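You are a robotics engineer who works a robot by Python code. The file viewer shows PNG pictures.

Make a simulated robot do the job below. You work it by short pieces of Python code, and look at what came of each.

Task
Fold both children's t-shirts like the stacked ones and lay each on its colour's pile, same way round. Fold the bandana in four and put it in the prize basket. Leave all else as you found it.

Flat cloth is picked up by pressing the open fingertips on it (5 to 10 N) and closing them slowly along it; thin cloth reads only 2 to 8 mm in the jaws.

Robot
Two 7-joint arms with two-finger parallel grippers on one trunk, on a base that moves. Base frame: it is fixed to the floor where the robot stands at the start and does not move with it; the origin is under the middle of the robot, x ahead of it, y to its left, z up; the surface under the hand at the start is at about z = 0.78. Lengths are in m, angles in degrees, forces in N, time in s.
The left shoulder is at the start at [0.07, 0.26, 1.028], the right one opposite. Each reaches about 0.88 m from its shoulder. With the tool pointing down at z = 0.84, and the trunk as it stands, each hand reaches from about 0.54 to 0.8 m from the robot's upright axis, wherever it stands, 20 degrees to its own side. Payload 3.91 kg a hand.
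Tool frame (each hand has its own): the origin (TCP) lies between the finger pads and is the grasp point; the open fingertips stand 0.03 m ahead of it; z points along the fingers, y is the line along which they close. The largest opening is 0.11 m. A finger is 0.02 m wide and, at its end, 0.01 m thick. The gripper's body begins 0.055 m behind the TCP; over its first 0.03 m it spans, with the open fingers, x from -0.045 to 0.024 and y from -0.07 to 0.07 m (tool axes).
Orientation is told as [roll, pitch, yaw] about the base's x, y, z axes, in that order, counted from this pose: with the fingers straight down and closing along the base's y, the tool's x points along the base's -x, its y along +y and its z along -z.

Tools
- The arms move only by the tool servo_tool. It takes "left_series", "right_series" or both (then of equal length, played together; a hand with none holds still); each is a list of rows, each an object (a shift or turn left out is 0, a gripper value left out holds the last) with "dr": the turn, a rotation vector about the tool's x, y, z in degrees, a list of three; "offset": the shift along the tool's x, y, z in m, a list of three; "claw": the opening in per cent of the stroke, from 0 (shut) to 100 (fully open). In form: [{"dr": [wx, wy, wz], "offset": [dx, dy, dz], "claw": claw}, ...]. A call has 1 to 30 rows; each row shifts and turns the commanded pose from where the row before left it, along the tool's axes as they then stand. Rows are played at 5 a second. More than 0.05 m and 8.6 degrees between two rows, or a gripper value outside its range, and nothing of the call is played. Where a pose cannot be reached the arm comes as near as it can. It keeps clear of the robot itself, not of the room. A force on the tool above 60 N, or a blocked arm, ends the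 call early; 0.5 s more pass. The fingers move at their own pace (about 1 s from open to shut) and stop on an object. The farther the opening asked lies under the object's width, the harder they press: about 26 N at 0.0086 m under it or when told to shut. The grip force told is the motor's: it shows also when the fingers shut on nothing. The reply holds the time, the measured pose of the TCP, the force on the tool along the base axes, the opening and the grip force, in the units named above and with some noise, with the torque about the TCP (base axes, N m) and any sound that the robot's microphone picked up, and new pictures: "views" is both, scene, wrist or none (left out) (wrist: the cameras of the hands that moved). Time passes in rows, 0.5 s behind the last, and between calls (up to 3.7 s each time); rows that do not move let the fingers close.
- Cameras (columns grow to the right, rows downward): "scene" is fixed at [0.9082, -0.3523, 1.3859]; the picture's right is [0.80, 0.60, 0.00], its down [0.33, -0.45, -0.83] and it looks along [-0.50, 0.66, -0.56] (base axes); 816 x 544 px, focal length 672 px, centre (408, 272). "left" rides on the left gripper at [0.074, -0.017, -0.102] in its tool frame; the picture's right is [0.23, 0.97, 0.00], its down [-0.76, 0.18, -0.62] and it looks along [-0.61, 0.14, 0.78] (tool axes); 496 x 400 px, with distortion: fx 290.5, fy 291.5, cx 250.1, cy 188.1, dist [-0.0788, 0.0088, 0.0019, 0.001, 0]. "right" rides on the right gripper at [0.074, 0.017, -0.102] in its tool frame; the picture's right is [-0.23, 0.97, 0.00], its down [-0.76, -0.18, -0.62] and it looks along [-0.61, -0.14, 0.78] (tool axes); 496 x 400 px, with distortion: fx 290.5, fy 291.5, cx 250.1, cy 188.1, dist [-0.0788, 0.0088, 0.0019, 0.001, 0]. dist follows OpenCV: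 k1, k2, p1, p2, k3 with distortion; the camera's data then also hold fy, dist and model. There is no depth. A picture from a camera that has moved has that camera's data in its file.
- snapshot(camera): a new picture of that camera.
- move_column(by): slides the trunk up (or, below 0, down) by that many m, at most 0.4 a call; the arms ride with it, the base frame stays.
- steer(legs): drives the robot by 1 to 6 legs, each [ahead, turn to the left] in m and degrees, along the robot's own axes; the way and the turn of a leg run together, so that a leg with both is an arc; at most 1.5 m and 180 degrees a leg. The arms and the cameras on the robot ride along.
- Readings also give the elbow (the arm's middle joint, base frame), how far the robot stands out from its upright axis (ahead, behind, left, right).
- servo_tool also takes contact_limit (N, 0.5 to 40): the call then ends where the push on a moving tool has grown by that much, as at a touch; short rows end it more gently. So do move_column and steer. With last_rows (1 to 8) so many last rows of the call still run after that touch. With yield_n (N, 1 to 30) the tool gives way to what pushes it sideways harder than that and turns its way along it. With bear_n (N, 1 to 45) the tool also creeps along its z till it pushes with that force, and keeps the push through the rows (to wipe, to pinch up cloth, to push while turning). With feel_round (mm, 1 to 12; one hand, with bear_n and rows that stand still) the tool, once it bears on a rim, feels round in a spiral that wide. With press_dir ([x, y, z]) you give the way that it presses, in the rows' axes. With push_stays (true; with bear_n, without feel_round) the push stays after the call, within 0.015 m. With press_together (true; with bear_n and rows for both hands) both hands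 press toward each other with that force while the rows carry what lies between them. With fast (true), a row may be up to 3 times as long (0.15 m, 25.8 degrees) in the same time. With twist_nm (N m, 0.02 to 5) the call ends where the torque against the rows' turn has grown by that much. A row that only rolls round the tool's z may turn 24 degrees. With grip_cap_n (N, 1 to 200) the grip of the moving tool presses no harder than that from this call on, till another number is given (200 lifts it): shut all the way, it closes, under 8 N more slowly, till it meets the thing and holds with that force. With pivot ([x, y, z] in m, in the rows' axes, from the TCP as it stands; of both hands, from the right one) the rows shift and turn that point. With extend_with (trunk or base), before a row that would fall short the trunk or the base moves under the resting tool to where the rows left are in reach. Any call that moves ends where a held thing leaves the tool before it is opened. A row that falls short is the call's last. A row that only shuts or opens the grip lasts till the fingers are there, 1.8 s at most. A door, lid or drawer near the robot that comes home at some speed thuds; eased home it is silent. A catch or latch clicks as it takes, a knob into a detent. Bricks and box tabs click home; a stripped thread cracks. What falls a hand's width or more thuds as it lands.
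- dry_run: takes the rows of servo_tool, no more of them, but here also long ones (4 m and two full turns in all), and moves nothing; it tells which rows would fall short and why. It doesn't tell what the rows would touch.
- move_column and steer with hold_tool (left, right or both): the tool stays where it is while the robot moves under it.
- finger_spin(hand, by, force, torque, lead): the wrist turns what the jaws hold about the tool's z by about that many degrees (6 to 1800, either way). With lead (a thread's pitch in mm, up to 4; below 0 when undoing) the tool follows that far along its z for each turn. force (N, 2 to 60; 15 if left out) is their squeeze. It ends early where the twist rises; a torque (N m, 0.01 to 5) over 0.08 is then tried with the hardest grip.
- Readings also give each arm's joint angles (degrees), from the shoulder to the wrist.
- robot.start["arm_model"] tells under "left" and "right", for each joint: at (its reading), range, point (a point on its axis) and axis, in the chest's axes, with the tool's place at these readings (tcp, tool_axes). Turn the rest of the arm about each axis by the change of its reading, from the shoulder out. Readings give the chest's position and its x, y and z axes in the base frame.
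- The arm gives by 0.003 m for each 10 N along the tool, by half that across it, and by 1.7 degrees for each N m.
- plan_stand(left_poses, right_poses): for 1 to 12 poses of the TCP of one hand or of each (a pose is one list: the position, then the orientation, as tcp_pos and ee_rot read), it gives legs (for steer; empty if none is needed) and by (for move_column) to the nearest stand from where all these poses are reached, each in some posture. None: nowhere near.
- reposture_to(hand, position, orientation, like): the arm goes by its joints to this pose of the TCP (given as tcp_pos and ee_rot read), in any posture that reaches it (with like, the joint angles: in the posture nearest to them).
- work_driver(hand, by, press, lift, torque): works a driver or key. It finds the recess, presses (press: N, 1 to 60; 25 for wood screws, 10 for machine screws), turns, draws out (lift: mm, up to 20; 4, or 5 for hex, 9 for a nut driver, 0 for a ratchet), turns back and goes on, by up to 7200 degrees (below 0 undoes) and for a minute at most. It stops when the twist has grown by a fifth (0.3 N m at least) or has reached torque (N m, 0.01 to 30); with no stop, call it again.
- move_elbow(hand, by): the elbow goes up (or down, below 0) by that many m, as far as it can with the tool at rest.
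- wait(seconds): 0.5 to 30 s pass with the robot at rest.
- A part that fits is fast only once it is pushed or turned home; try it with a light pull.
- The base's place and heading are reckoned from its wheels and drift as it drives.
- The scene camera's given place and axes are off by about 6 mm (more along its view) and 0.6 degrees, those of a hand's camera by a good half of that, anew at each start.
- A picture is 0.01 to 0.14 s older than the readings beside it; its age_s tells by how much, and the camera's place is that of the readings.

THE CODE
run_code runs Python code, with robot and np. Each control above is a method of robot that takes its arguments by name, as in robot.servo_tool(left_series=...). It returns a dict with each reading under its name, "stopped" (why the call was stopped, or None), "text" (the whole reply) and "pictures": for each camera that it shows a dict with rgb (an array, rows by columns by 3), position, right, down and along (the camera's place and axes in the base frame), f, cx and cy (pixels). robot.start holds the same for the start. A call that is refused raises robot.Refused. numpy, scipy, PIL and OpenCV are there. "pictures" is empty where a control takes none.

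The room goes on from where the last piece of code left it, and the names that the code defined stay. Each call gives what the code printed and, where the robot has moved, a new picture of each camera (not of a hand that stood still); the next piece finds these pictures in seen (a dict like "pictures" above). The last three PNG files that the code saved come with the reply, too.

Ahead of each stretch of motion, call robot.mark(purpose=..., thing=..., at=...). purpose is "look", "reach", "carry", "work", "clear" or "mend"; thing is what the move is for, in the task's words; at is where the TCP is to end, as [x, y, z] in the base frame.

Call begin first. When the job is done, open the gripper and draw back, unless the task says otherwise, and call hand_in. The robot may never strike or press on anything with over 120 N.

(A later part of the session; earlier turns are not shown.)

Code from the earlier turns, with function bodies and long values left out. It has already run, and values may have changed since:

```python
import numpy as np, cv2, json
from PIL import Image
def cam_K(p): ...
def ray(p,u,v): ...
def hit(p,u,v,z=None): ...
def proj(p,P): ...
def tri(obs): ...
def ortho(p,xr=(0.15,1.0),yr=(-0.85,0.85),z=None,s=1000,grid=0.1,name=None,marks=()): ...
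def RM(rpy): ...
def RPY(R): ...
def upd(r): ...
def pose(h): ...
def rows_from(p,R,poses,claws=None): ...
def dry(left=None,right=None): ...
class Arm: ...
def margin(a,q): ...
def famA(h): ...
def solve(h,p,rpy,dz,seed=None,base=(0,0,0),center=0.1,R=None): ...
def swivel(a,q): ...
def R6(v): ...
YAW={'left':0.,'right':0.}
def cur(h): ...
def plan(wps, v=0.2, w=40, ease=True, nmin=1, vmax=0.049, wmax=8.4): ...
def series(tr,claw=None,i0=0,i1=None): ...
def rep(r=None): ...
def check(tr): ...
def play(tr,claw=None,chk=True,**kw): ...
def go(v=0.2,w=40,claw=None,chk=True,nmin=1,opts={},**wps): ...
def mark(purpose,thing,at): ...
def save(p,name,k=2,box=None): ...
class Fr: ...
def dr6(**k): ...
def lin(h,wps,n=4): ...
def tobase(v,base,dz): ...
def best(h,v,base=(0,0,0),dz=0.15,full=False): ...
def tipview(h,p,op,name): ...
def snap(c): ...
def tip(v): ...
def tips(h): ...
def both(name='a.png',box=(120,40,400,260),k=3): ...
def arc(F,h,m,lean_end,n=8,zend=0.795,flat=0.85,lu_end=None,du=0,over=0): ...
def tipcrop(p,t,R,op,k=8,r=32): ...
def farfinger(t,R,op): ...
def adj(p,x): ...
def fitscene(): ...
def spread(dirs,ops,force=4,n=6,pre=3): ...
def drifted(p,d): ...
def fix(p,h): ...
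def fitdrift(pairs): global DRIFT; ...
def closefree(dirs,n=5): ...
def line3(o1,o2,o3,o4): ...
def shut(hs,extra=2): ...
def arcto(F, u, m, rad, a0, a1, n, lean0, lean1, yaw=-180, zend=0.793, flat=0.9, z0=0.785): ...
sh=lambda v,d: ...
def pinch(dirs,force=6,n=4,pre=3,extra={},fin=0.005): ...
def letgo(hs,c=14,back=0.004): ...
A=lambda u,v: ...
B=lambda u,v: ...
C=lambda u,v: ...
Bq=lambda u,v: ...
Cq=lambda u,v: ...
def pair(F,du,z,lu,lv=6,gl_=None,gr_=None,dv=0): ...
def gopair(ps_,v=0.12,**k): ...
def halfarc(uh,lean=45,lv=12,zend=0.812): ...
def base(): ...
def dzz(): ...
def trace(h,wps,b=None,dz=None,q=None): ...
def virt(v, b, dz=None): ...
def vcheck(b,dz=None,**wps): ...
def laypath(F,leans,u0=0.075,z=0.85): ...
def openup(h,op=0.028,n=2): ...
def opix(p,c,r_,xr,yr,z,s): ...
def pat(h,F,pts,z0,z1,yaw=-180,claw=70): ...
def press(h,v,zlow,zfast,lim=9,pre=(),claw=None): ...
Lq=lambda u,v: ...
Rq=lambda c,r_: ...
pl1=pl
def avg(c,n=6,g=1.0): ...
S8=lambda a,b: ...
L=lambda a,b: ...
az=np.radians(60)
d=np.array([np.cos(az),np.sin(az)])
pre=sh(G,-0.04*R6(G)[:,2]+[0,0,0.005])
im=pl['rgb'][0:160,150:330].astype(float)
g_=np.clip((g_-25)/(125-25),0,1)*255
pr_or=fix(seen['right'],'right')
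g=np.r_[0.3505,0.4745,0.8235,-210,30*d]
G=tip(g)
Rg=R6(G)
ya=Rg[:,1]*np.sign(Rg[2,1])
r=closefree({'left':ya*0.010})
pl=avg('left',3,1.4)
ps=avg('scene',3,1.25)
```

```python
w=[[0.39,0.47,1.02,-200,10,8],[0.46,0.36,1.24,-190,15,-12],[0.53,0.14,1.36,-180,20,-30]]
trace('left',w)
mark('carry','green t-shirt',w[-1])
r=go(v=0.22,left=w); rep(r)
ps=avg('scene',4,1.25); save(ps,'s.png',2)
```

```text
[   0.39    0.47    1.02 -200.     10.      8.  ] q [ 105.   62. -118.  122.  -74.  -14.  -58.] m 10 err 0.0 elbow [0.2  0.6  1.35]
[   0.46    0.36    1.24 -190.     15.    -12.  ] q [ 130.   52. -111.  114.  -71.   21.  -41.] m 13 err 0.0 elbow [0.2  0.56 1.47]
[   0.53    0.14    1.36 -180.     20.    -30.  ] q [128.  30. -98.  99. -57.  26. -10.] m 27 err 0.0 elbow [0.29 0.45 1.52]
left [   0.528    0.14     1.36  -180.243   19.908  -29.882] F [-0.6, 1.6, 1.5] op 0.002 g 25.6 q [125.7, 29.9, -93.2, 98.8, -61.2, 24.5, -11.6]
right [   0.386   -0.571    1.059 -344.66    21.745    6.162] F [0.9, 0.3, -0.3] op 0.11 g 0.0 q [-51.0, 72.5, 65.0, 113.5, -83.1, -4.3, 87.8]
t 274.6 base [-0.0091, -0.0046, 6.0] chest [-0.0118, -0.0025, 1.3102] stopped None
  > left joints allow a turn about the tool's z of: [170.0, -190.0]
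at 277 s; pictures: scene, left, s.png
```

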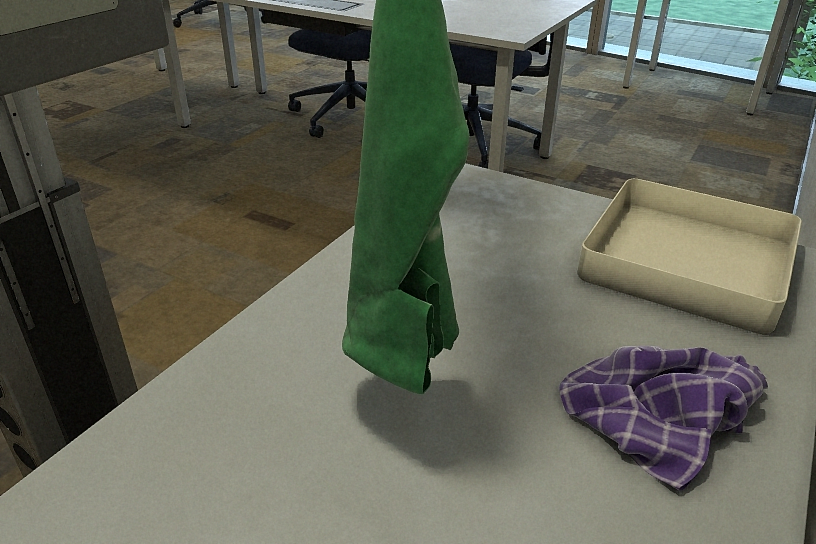

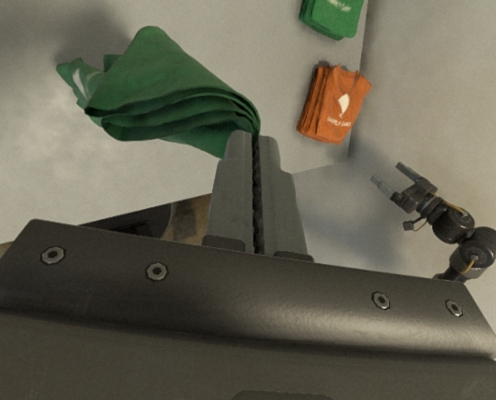

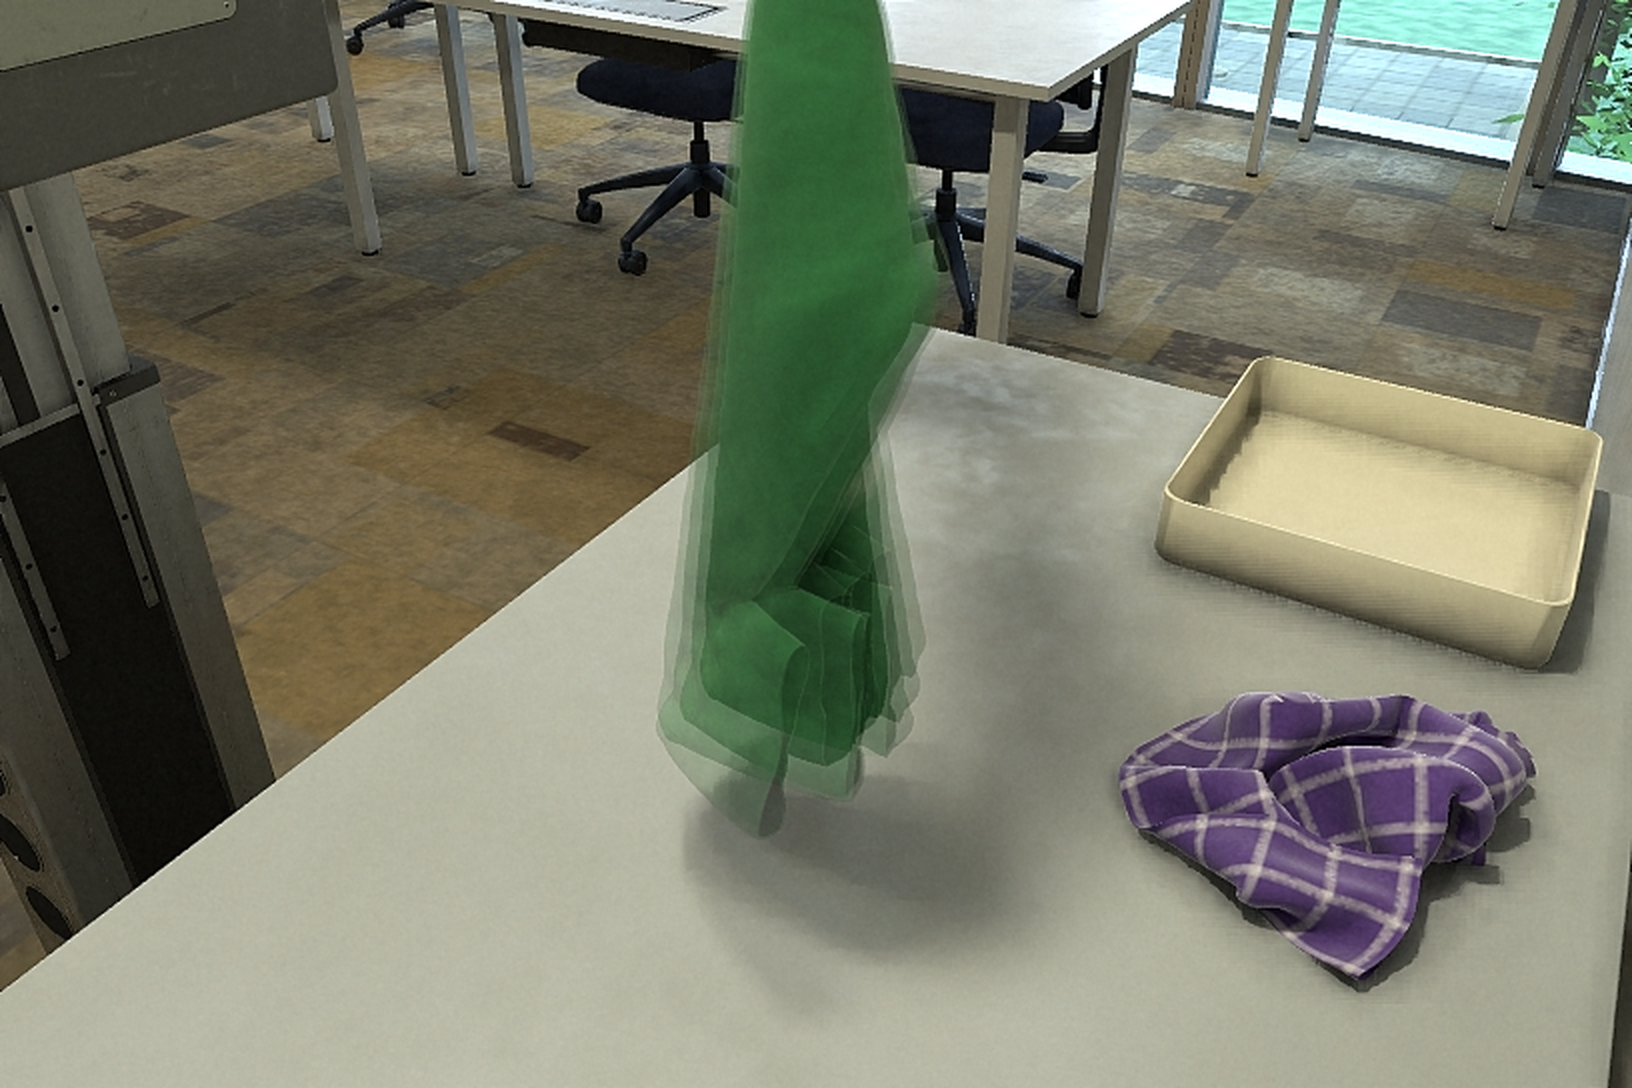

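```python
ps=avg('scene',1,1.4); save(ps,'s.png',3,(280,0,560,430))
pl=avg('left',1,1.7); save(pl,'l.png',5.5,(40,10,300,190))
r=robot.snapshot(camera='left'); print(r['text'][:200])
```

```text
taken
at 280 s; pictures: s.png, l.png
```

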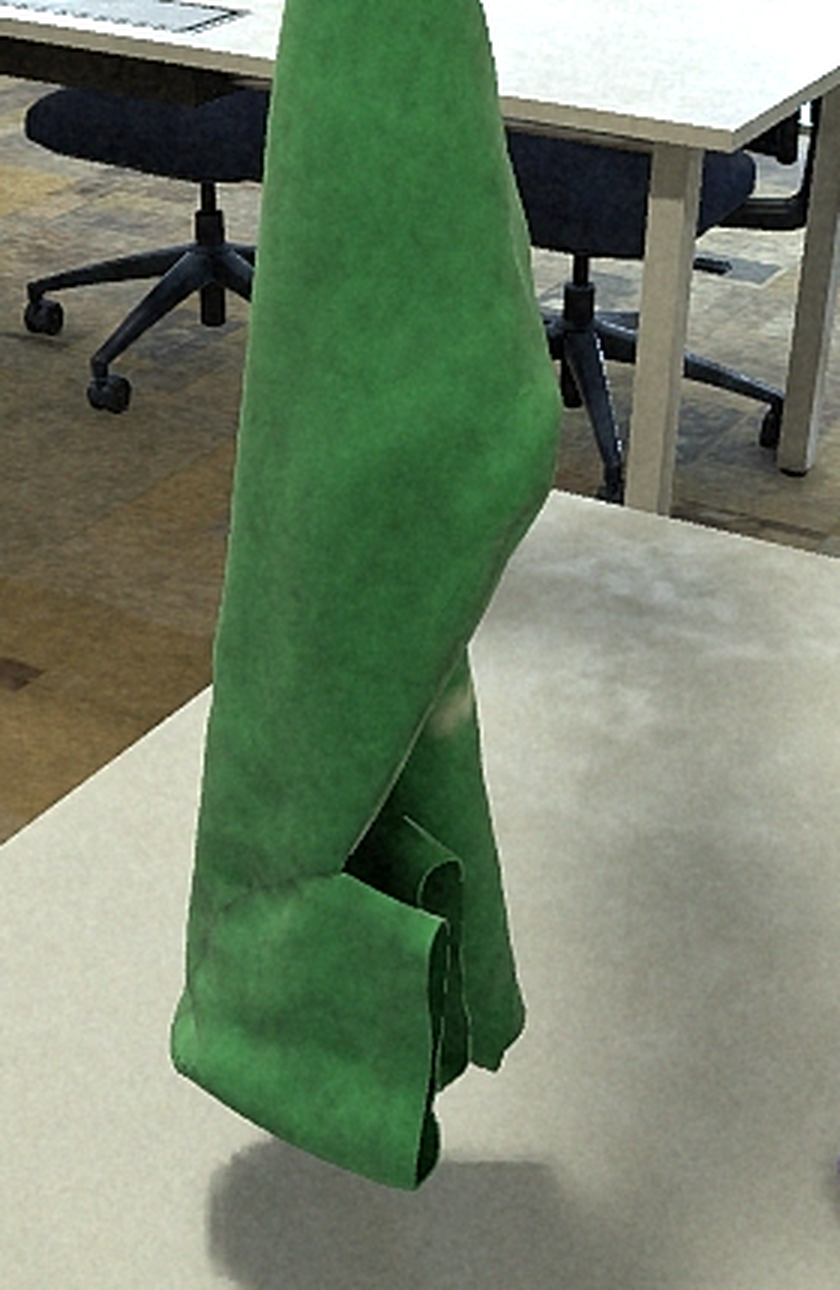

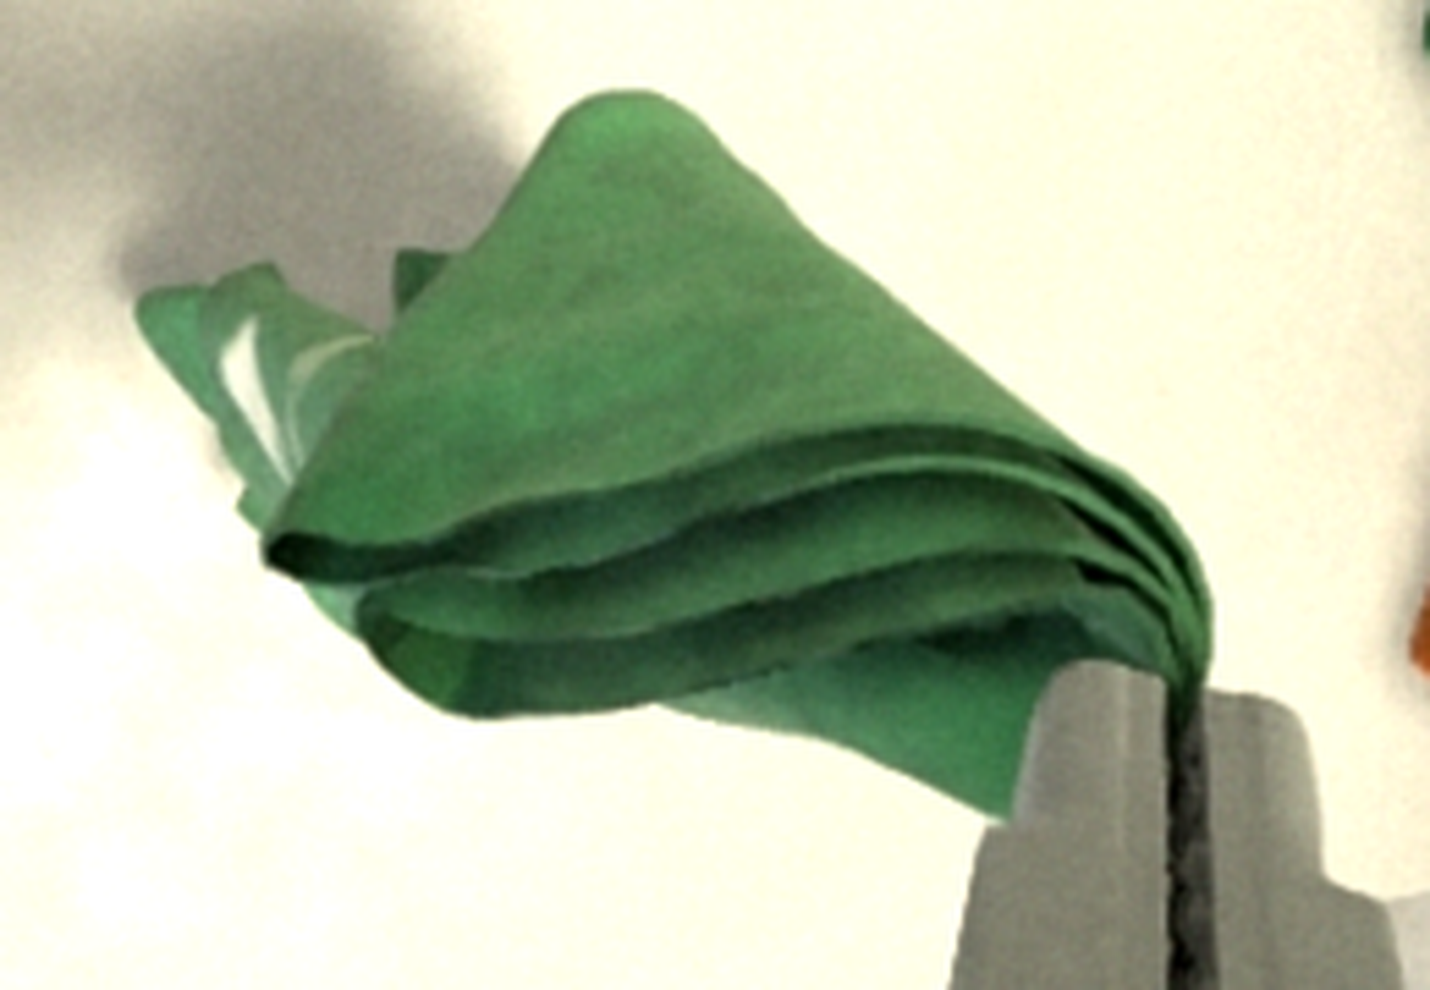

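```python
pl=avg('left',4,1.7); save(pl,'l.png',5.5,(40,10,300,190)); ps=avg('scene',3,1.4); save(ps,'s.png',2.5,(280,0,560,430))
L5=lambda a,b:(40+a/5.5-.5,10+b/5.5-.5)
T=tips('left');print(T,pl['position'])
for uv in [(270,550),(370,610),(630,95)]:
    r_=ray(pl,*L5(*uv))
    print(uv,[( (pl['position']+t*r_).round(3),round(np.linalg.norm(pl['position']+t*r_-T),3), proj(ps,pl['position']+t*r_).round()) for t in (0.24,0.27,0.30,0.33,0.36)])
for j in robot.start['arm_model']['right']['joints'] if 'joints' in robot.start['arm_model']['right'] else [robot.start['arm_model']['right']]: print(j)
```

```text
[0.53735462 0.12525802 1.33600062] [0.56888342 0.21090284 1.45744366]
(270, 550) [(array([0.541, 0.189, 1.22 ]), np.float64(0.133), array([441.,  27.])), (array([0.538, 0.187, 1.19 ]), np.float64(0.158), array([436.,  59.])), (array([0.534, 0.184, 1.161]), np.float64(0.185), array([431.,  89.])), (array([0.531, 0.181, 1.131]), np.float64(0.213), array([425., 118.])), (array([0.527, 0.179, 1.101]), np.float64(0.241), array([421., 145.]))]
(370, 610) [(array([0.534, 0.178, 1.222]), np.float64(0.125), array([428.,  26.])), (array([0.529, 0.173, 1.193]), np.float64(0.151), array([421.,  58.])), (array([0.525, 0.169, 1.164]), np.float64(0.178), array([414.,  88.])), (array([0.521, 0.165, 1.134]), np.float64(0.206), array([408., 117.])), (array([0.516, 0.161, 1.105]), np.float64(0.235), array([402., 145.]))]
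(630, 95) [(array([0.602, 0.146, 1.229]), np.float64(0.127), array([472.,  39.])), (array([0.606, 0.138, 1.2  ]), np.float64(0.153), array([469.,  76.])), (array([0.611, 0.13 , 1.172]), np.float64(0.18), array([466., 112.])), (array([0.615, 0.122, 1.143]), np.float64(0.208), array([463., 146.])), (array([0.619, 0.114, 1.114]), np.float64(0.236), array([460., 180.]))]
{'at': [141.82, 1.63, -89.68, 113.31, -65.08, 47.04, -147.26], 'range': [[-66.0, 170.0], [-23.0, 147.0], [-147.0, 147.0], [2.0, 144.0], [-84.0, 84.0], [-115.0, 115.0], [-172.0, 172.0]], 'point': [[0.0699, -0.188, 0.0], [0.0699, -0.2604, 0.0], [0.14, -0.2636, 0.0892], [0.3041, -0.2402, 0.2982], [0.2679, -0.0131, 0.2543], [0.3156, 0.0177, 0.2014], [0.3156, 0.0177, 0.1464]], 'axis': [[0.0, -1.0, -0.0002], [0.7861, 0.0001, -0.6181], [0.6178, -0.0287, 0.7858], [-0.7862, -0.0057, 0.6179], [0.5726, 0.3693, 0.7319], [-0.542, 0.8404, 0.0001], [0.0001, 0.0002, -1.0]], 'slides': [False, False, False, False, False, False, False], 'tcp': [0.3156, 0.0177, 0.0114], 'tool_axes': [[-1.0, -0.0014, -0.0001], [-0.0014, 1.0, 0.0002], [0.0001, 0.0002, -1.0]]}
at 280 s; pictures: l.png, s.png
```

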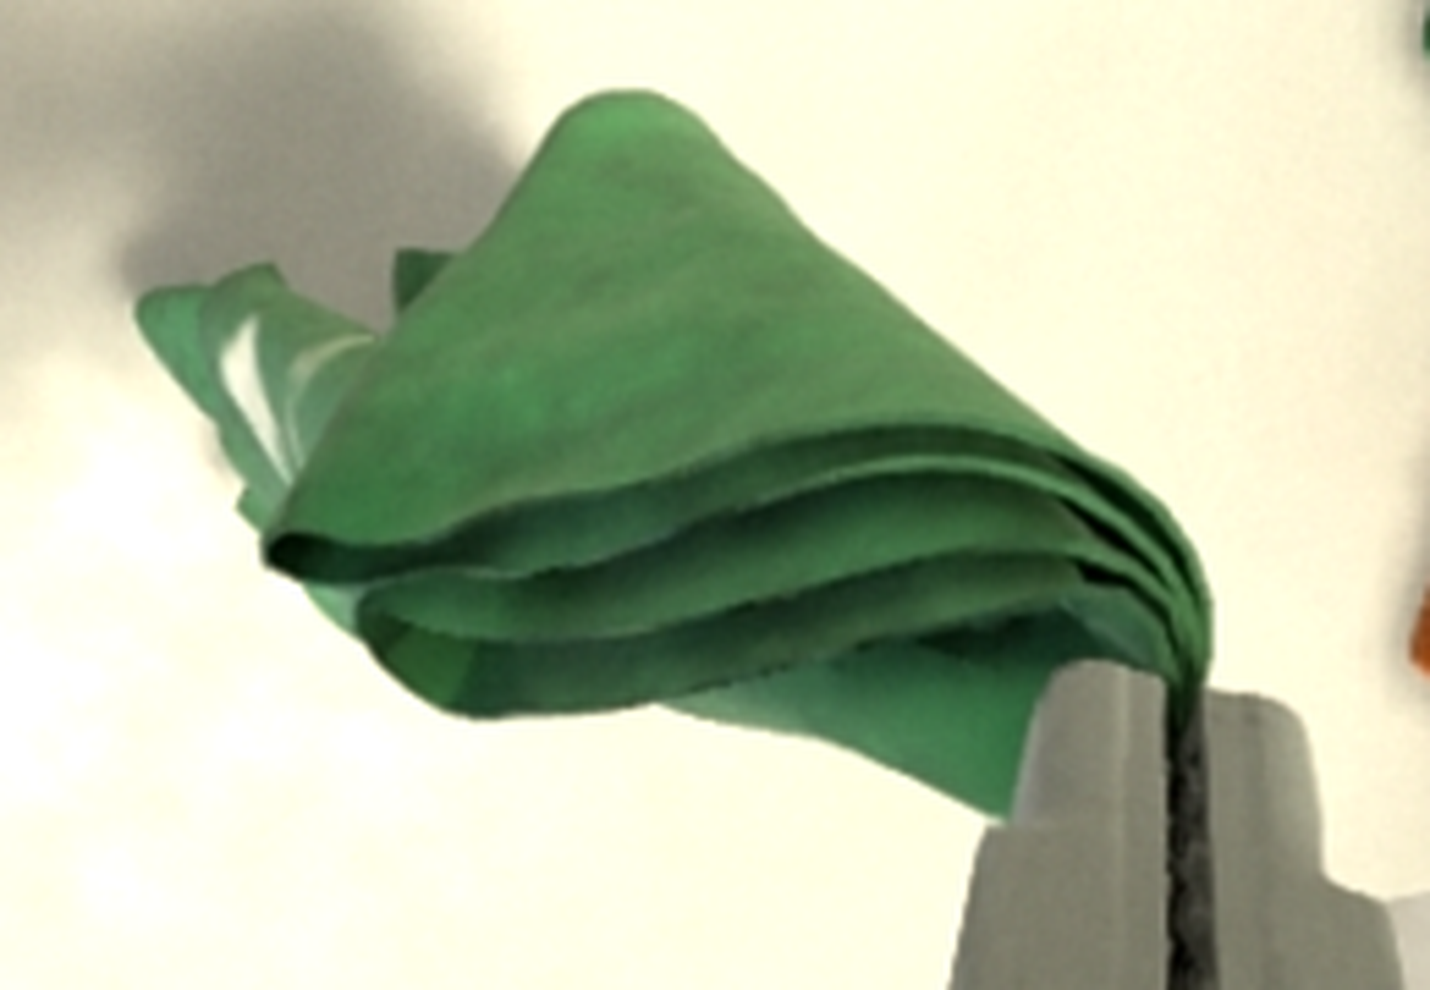

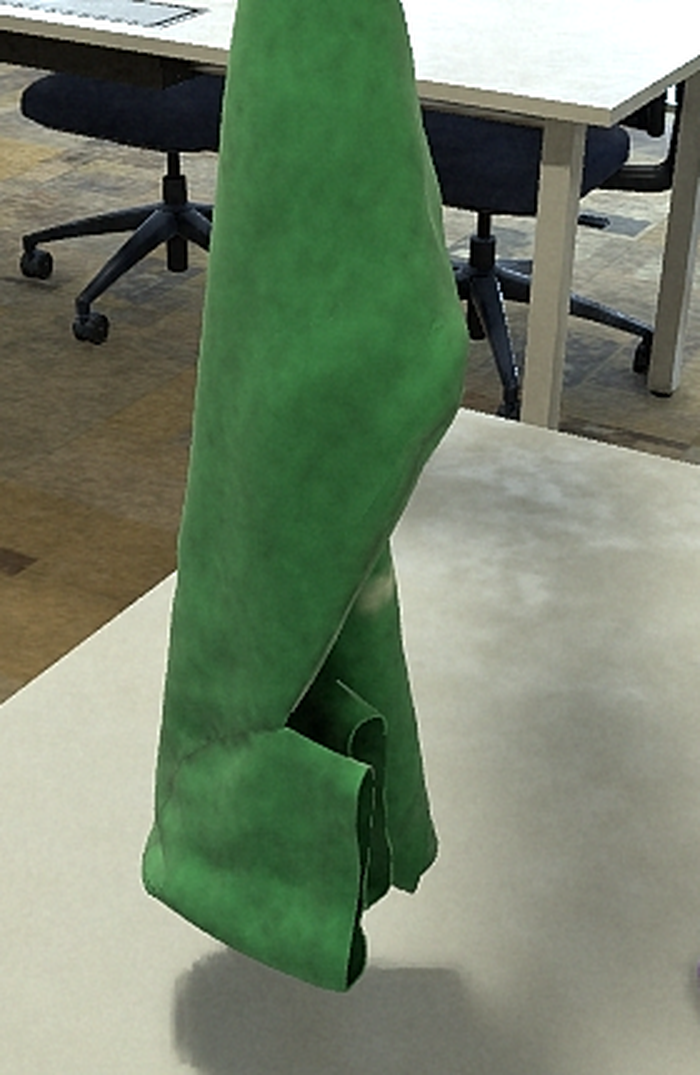

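```python
b=base();dz=dzz();print(dz)
def bq(h,v,b=None,dz=None):
    m,q=best(h,v,base() if b is None else b,dzz() if dz is None else dz,True);return round(m),(None if q is None else np.degrees(q).round().astype(int).tolist())
def lean(az,l): return l*np.array([np.cos(np.radians(az)),np.sin(np.radians(az))])
for az in (40,55,75):
  for l in (85,65):
    for yaw in (az-180,az-360):
        g=tip(np.r_[0.55,-0.01,1.16,yaw,lean(az,l)]);p_=sh(g,-0.08*R6(g)[:,2])
        print(az,l,yaw,bq('right',g),bq('right',p_))
for v in [[0.6,-0.02,1.33,-90,25,-15],[0.6,-0.02,1.33,-90,30,0],[0.6,-0.02,1.33,-90,20,-30],[0.6,-0.02,1.33,-75,30,-10]]: print(bq('left',tip(v)))
print('laying')
for yaw in (-90,-270,-50,-230):
    print(yaw,[bq('right',tip(v+[yaw]+l)) for v,l in [([0.8,-0.22,1.3],[50,0]),([0.55,-0.22,1.0],[30,0]),([0.34,-0.24,0.795],[30,0]),([0.34,-0.24,0.795],[25,25])]])
```

```text
0.2822
40 85 -140 (11, [32, 32, -47, 133, -3, -51, -134]) (-13, [24, 41, -44, 143, 0, -49, -134])
40 85 -320 (11, [46, 39, -70, 133, 17, -51, 46]) (-13, [24, 41, -44, 143, 0, -49, 46])
40 65 -140 (11, [92, 37, -94, 133, -41, -54, -52]) (-18, [129, 31, -143, 143, 0, -52, -54])
40 65 -320 (11, [89, 37, -90, 133, -44, -54, 128]) (-18, [129, 31, -143, 143, 0, -52, 126])
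55 85 -125 (17, [61, 49, -82, 127, 7, -28, -114]) (7, [59, 62, -84, 137, 10, -24, -116])
55 85 -305 (17, [54, 47, -72, 127, 0, -28, 65]) (7, [44, 59, -61, 137, -2, -24, 66])
55 65 -125 (16, [85, 46, -89, 128, -28, -32, -78]) (5, [92, 57, -88, 139, -32, -28, -72])
55 65 -305 (16, [79, 45, -79, 128, -34, -32, 101]) (5, [86, 56, -80, 139, -37, -28, 109])
75 85 -105 (29, [70, 51, -87, 115, 0, 4, -107]) (25, [69, 63, -87, 119, 0, 12, -107])
75 85 -285 (29, [58, 49, -68, 115, -13, 4, 70]) (25, [58, 62, -70, 119, -9, 12, 71])
75 65 -105 (28, [86, 48, -89, 116, -24, -1, -93]) (22, [90, 59, -87, 122, -27, 7, -92])
75 65 -285 (28, [77, 47, -75, 116, -33, -2, 85]) (23, [81, 59, -75, 121, -34, 6, 87])
(20, [132, -3, -107, 73, -60, 26, 81])
(9, [138, -14, -115, 68, -65, 28, 80])
(29, [125, 7, -99, 76, -55, 25, 80])
(18, [134, -5, -108, 75, -62, 21, 97])
laying
-90 [(26, [122, 28, -114, 76, -58, -10, -127]), (19, [105, 36, -124, 125, -63, -34, -90]), (15, [58, 39, -123, 129, -57, -82, -94]), (20, [33, 66, -103, 124, 11, -36, -173])]
-270 [(20, [118, 30, -104, 74, -64, -15, 48]), (19, [103, 37, -121, 125, -65, -34, 90]), (15, [58, 39, -124, 129, -55, -82, 86]), (20, [32, 66, -101, 124, 11, -36, 6])]
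-50 [(27, [123, 28, -116, 76, -57, -10, -167]), (19, [106, 36, -125, 125, -62, -34, -130]), (15, [58, 39, -123, 129, -57, -82, -134]), (20, [28, 67, -97, 124, 9, -36, -214])]
-230 [(22, [119, 30, -106, 74, -62, -14, 9]), (19, [103, 37, -121, 125, -65, -34, 50]), (15, [58, 39, -124, 129, -55, -82, 46]), (20, [32, 66, -101, 124, 11, -36, -34])]
at 280 s; pictures: none, as the robot has not moved
```

```python
w=[tip([0.58,0.03,1.325,-78,20,-22])]
trace('left',w)
mark('carry','green t-shirt',w[-1])
r=go(v=0.1,w=28,left=w); rep(r)
```

```text
[  0.57   0.04   1.35 -78.    20.   -22.  ] q [ 129.   10. -102.   83.  -59.   26.   92.] m 25 err 0.0 elbow [0.33 0.33 1.54]
left [  0.571   0.042   1.352 -77.949  20.059 -22.016] F [-0.4, 1.3, 1.2] op 0.0019 g 26.0 q [123.6, 9.4, -91.6, 79.5, -70.0, 21.1, 86.9]
right [   0.386   -0.571    1.059 -344.56    21.734    6.199] F [0.5, 0.0, 0.1] op 0.11 g 0.1 q [-51.0, 72.5, 65.0, 113.5, -83.2, -4.3, 87.8]
t 284.7 base [-0.0091, -0.0046, 6.0] chest [-0.0115, -0.0023, 1.31] stopped None
  > left joints allow a turn about the tool's z of: [290.0, -90.0]
at 285 s; pictures: scene, left
```

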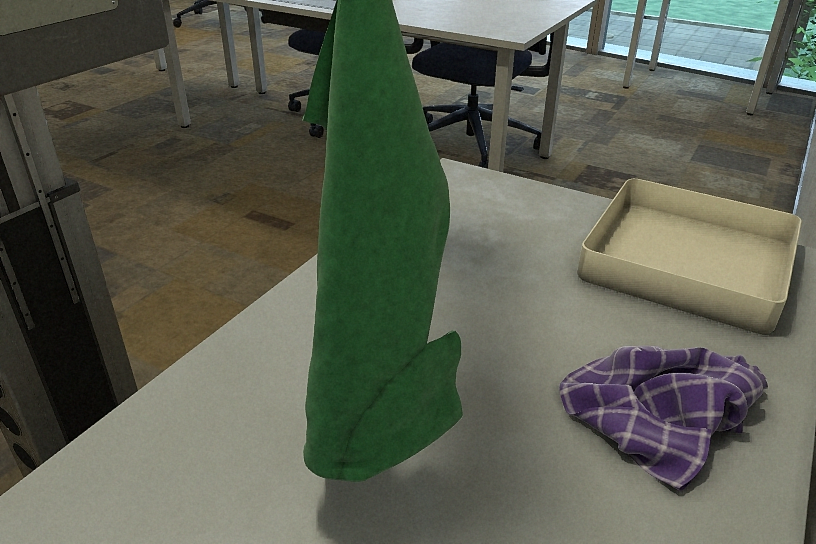

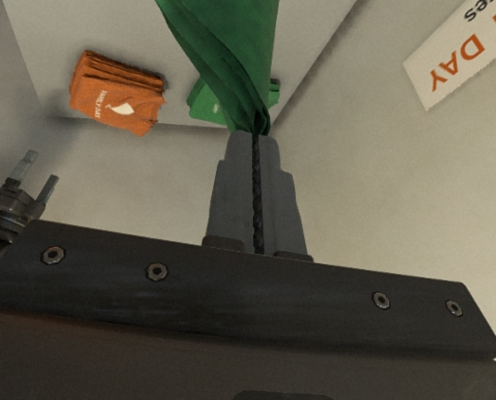

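```python
ps=avg('scene',1,1.4); save(ps,'s.png',2.2,(220,0,560,520))
pl=avg('left',1,1.7); save(pl,'l.png',3,(80,0,400,220))
```

```text
at 287 s; pictures: s.png, l.png
```

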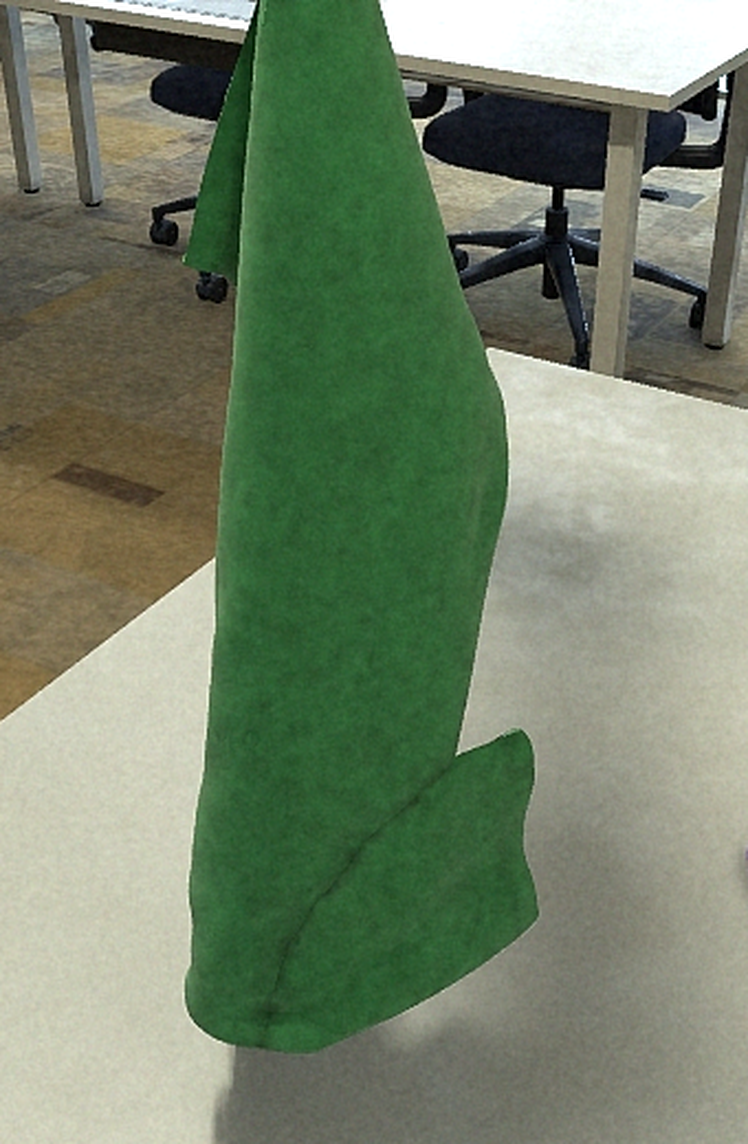

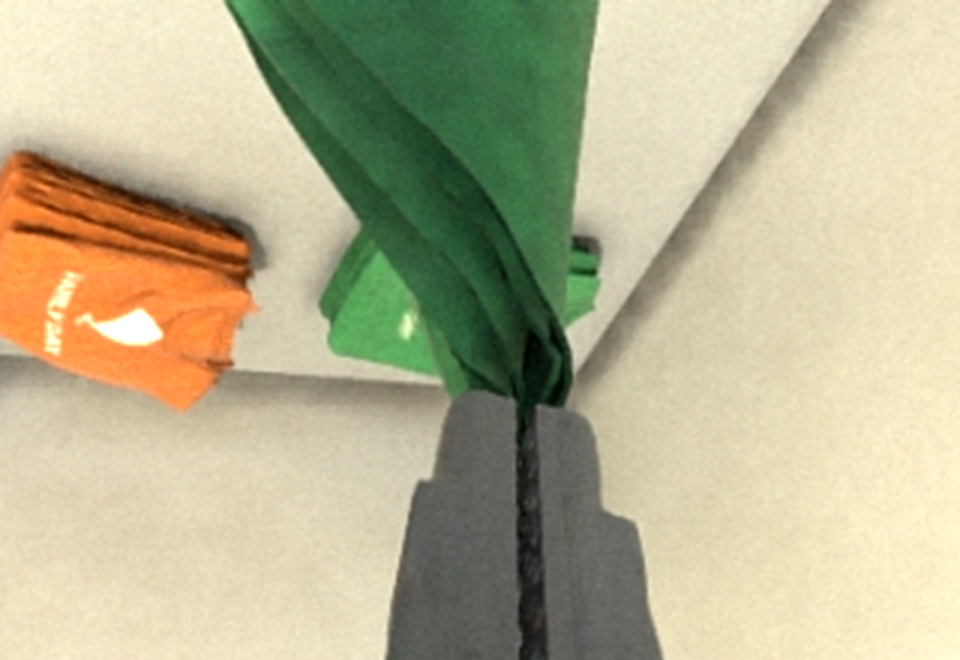

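```python
T=tips('left');print(T)
r_=ray(ps,220+184/2.2-.5,265/2.2-.5)
for t in np.arange(0.52,0.68,0.02):
    X=ps['position']+t*r_;print(round(t,2),X.round(3),round(np.linalg.norm(X-T),3),proj(pl,X).round())
r_=ray(ps,220+508/2.2-.5,450/2.2-.5)
for t in np.arange(0.50,0.68,0.03):
    X=ps['position']+t*r_;print('bulge',round(t,2),X.round(3),round(np.linalg.norm(X-T),3))
```

```text
[0.58073627 0.0310846  1.32576283]
0.52 [ 0.559 -0.014  1.195] 0.14 [177.  35.]
0.54 [ 0.545 -0.001  1.188] 0.146 [164.  10.]
0.56 [0.532 0.012 1.181] 0.154 [149. -17.]
0.58 [0.518 0.025 1.174] 0.165 [133. -47.]
0.6 [0.505 0.038 1.166] 0.177 [115. -79.]
0.62 [0.491 0.05  1.159] 0.19 [  95. -115.]
0.64 [0.478 0.063 1.152] 0.205 [  73. -156.]
0.66 [0.464 0.076 1.145] 0.22 [-10000. -10000.]
0.68 [0.45  0.089 1.138] 0.236 [-10000. -10000.]
bulge 0.5 [0.67  0.022 1.146] 0.201
bulge 0.53 [0.656 0.044 1.132] 0.208
bulge 0.56 [0.641 0.066 1.118] 0.219
bulge 0.59 [0.627 0.088 1.104] 0.234
bulge 0.62 [0.612 0.11  1.09 ] 0.251
bulge 0.65 [0.598 0.133 1.075] 0.271
bulge 0.68 [0.583 0.155 1.061] 0.292
at 287 s; pictures: none, as the robot has not moved
```

```python
w=[tip([0.67,0.02,1.325,-35,24,-20])]
trace('left',w)
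for az in (45,55,65):
    g=tip(np.r_[0.61,-0.02,1.166,az-360,lean(az,80)]);p_=sh(g,-0.10*R6(g)[:,2]);print(az,p_.round(3),bq('right',g),bq('right',p_))
mark('carry','green t-shirt',w[-1])
r=go(v=0.08,w=25,left=w); rep(r)
```

```text
[  0.66   0.03   1.35 -35.    24.   -20.  ] q [ 126.   -2. -111.   57.  -57.   32.  122.] m 21 err 0.0 elbow [0.35 0.25 1.52]
45 [   0.519   -0.111    1.189 -315.      56.569   56.569] (22, [62, 44, -72, 122, -7, -38, 75]) (6, [62, 60, -75, 138, -4, -39, 77])
55 [   0.537   -0.125    1.189 -305.      45.886   65.532] (27, [63, 47, -71, 117, -12, -21, 76]) (14, [63, 63, -73, 130, -8, -18, 79])
65 [   0.556   -0.136    1.189 -295.      33.809   72.505] (33, [64, 47, -69, 111, -16, -5, 74]) (24, [64, 63, -71, 120, -13, 2, 78])
left [  0.658   0.029   1.351 -35.015  24.233 -20.157] F [-0.2, 1.1, 1.4] op 0.0019 g 25.7 q [119.8, -3.4, -93.6, 47.5, -73.5, 20.9, 108.8]
right [   0.385   -0.571    1.059 -344.66    21.745    6.162] F [-0.1, 0.6, -0.1] op 0.11 g 0.1 q [-51.0, 72.5, 65.0, 113.5, -83.2, -4.3, 87.9]
t 289.4 base [-0.0091, -0.0046, 6.0] chest [-0.0118, -0.0024, 1.31] stopped None
  > left joints allow a turn about the tool's z of: [330.0, -70.0]
at 290 s; pictures: scene, left
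```

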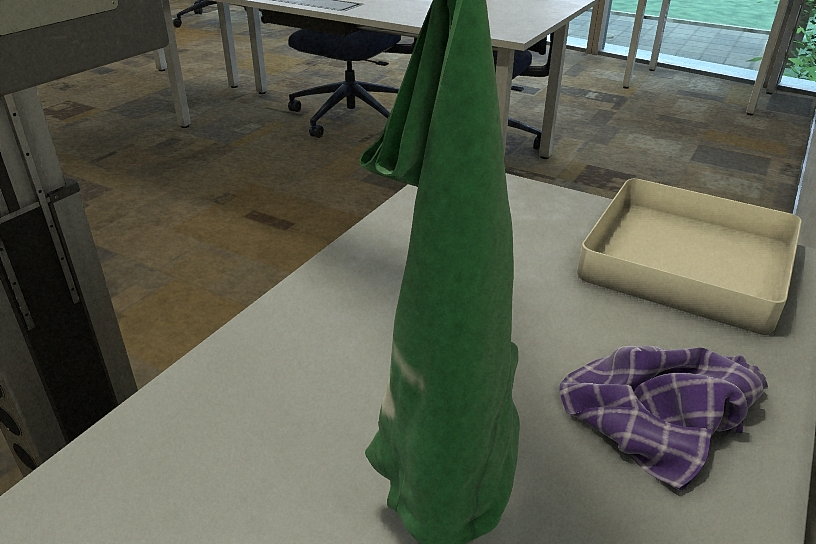

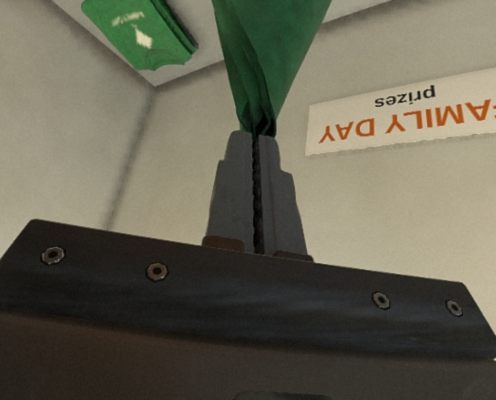

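```python
P0=np.r_[0.53,-0.13,1.185,-305,lean(55,80)]
m,q=bq('right',P0);print(m,q,RPY(R6(P0)))
mark('reach','green t-shirt hem corner',P0)
r=upd(robot.reposture_to(hand='right',position=P0[:3].tolist(),orientation=[float(x) for x in RPY(R6(P0))],like=[75,62,-85,130,0,-18,75]))
YAW['right']=-305;rep(r)
ps=avg('scene',2,1.5); save(ps,'s.png',3.5,(200,0,520,300))
pr=avg('right',2,1.6); save(pr,'r.png',2.5)
```

```text
13 [63, 65, -74, 131, -7, -17, 78] [  0. -80.  55.]
left [  0.658   0.029   1.35  -35.115  24.197 -20.199] F [0.0, 1.3, 1.2] op 0.0019 g 25.7 q [119.7, -3.2, -93.5, 47.8, -73.5, 20.7, 108.9]
right [   0.53    -0.13     1.185 -305.395   46.037   65.307] F [0.3, 0.3, 0.0] op 0.11 g 0.0 q [69.8, 65.1, -83.4, 130.3, -2.9, -17.0, 78.5]
t 294.8 base [-0.0091, -0.0046, 6.0] chest [-0.0116, -0.0023, 1.3097] stopped None
at 295 s; pictures: scene, right, s.png, r.png
```

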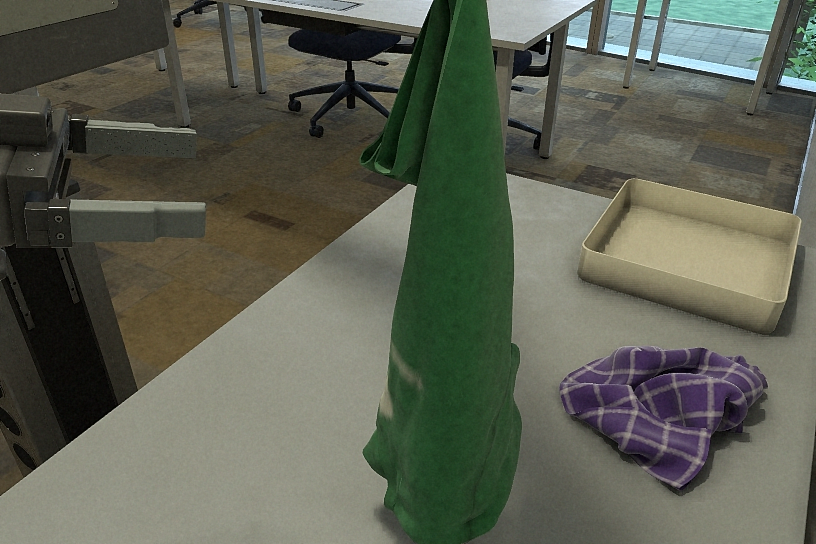

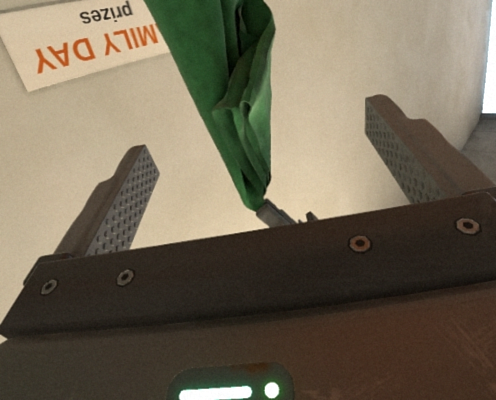

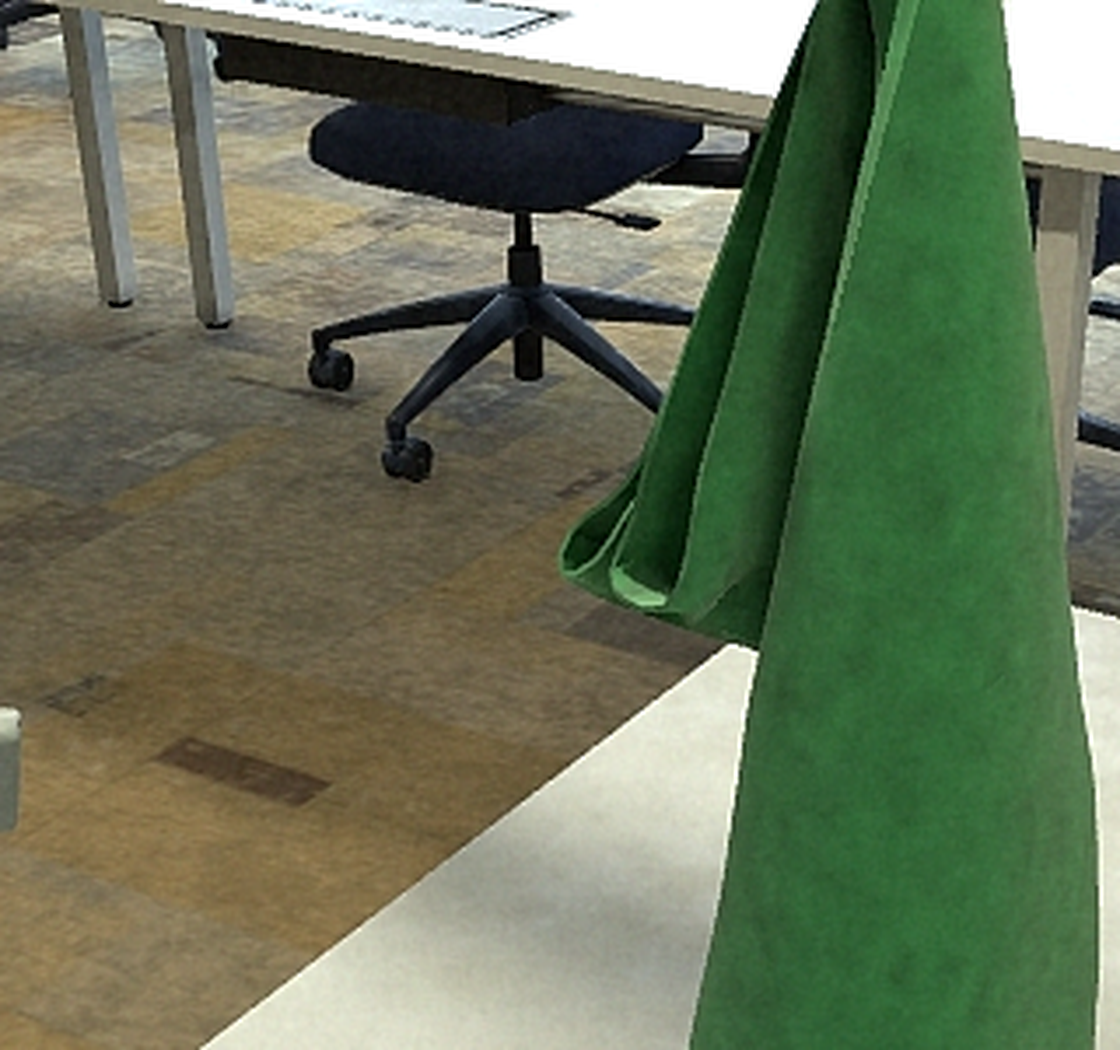

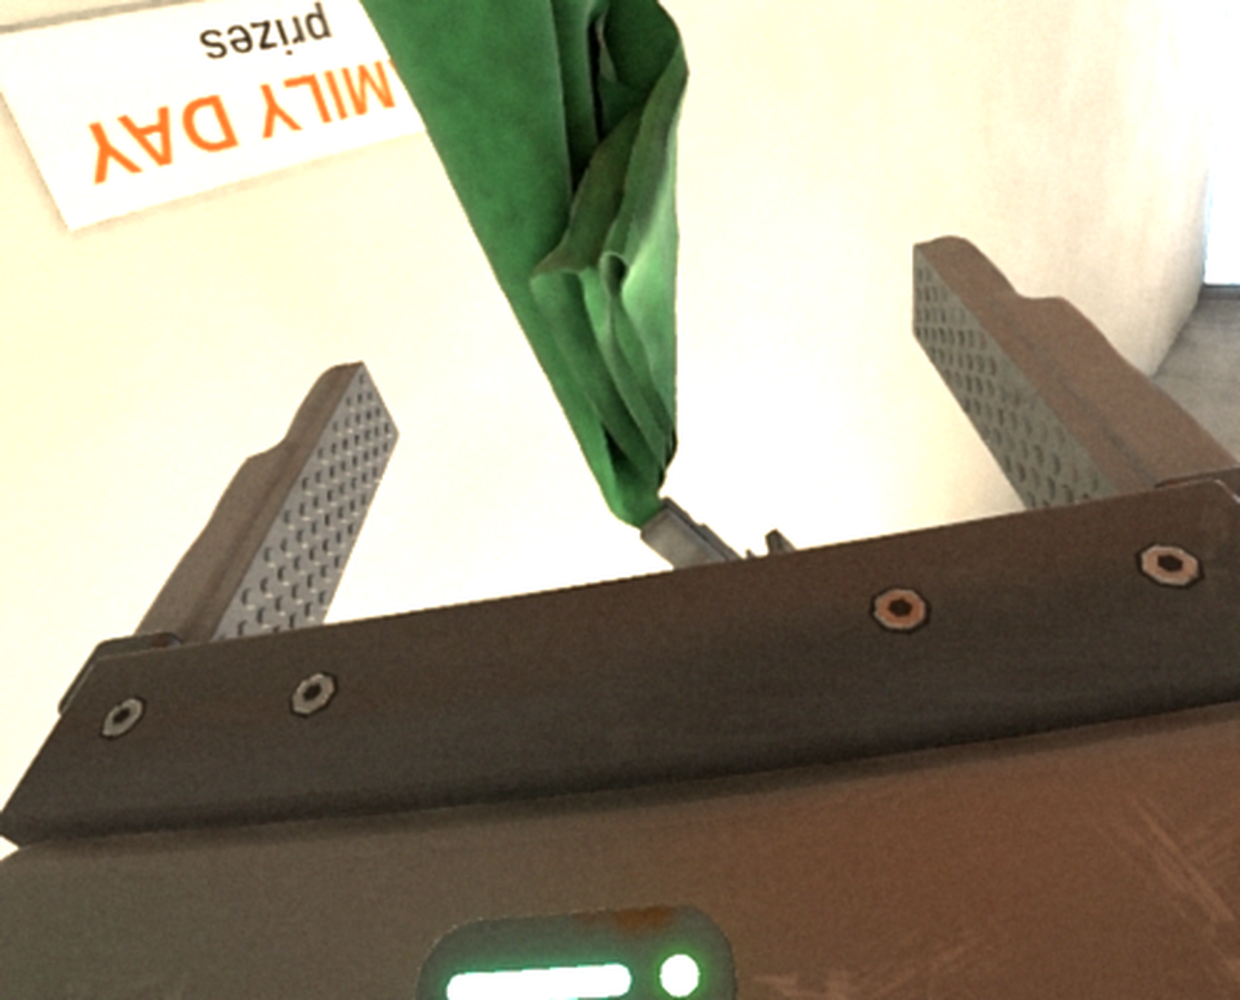

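```python
pr=avg('right',10,1.7); save(pr,'r.png',10,(195,50,295,190))
ps=avg('scene',10,1.7); save(ps,'s.png',11,(345,90,435,200))
```

```text
at 295 s; pictures: r.png, s.png
```

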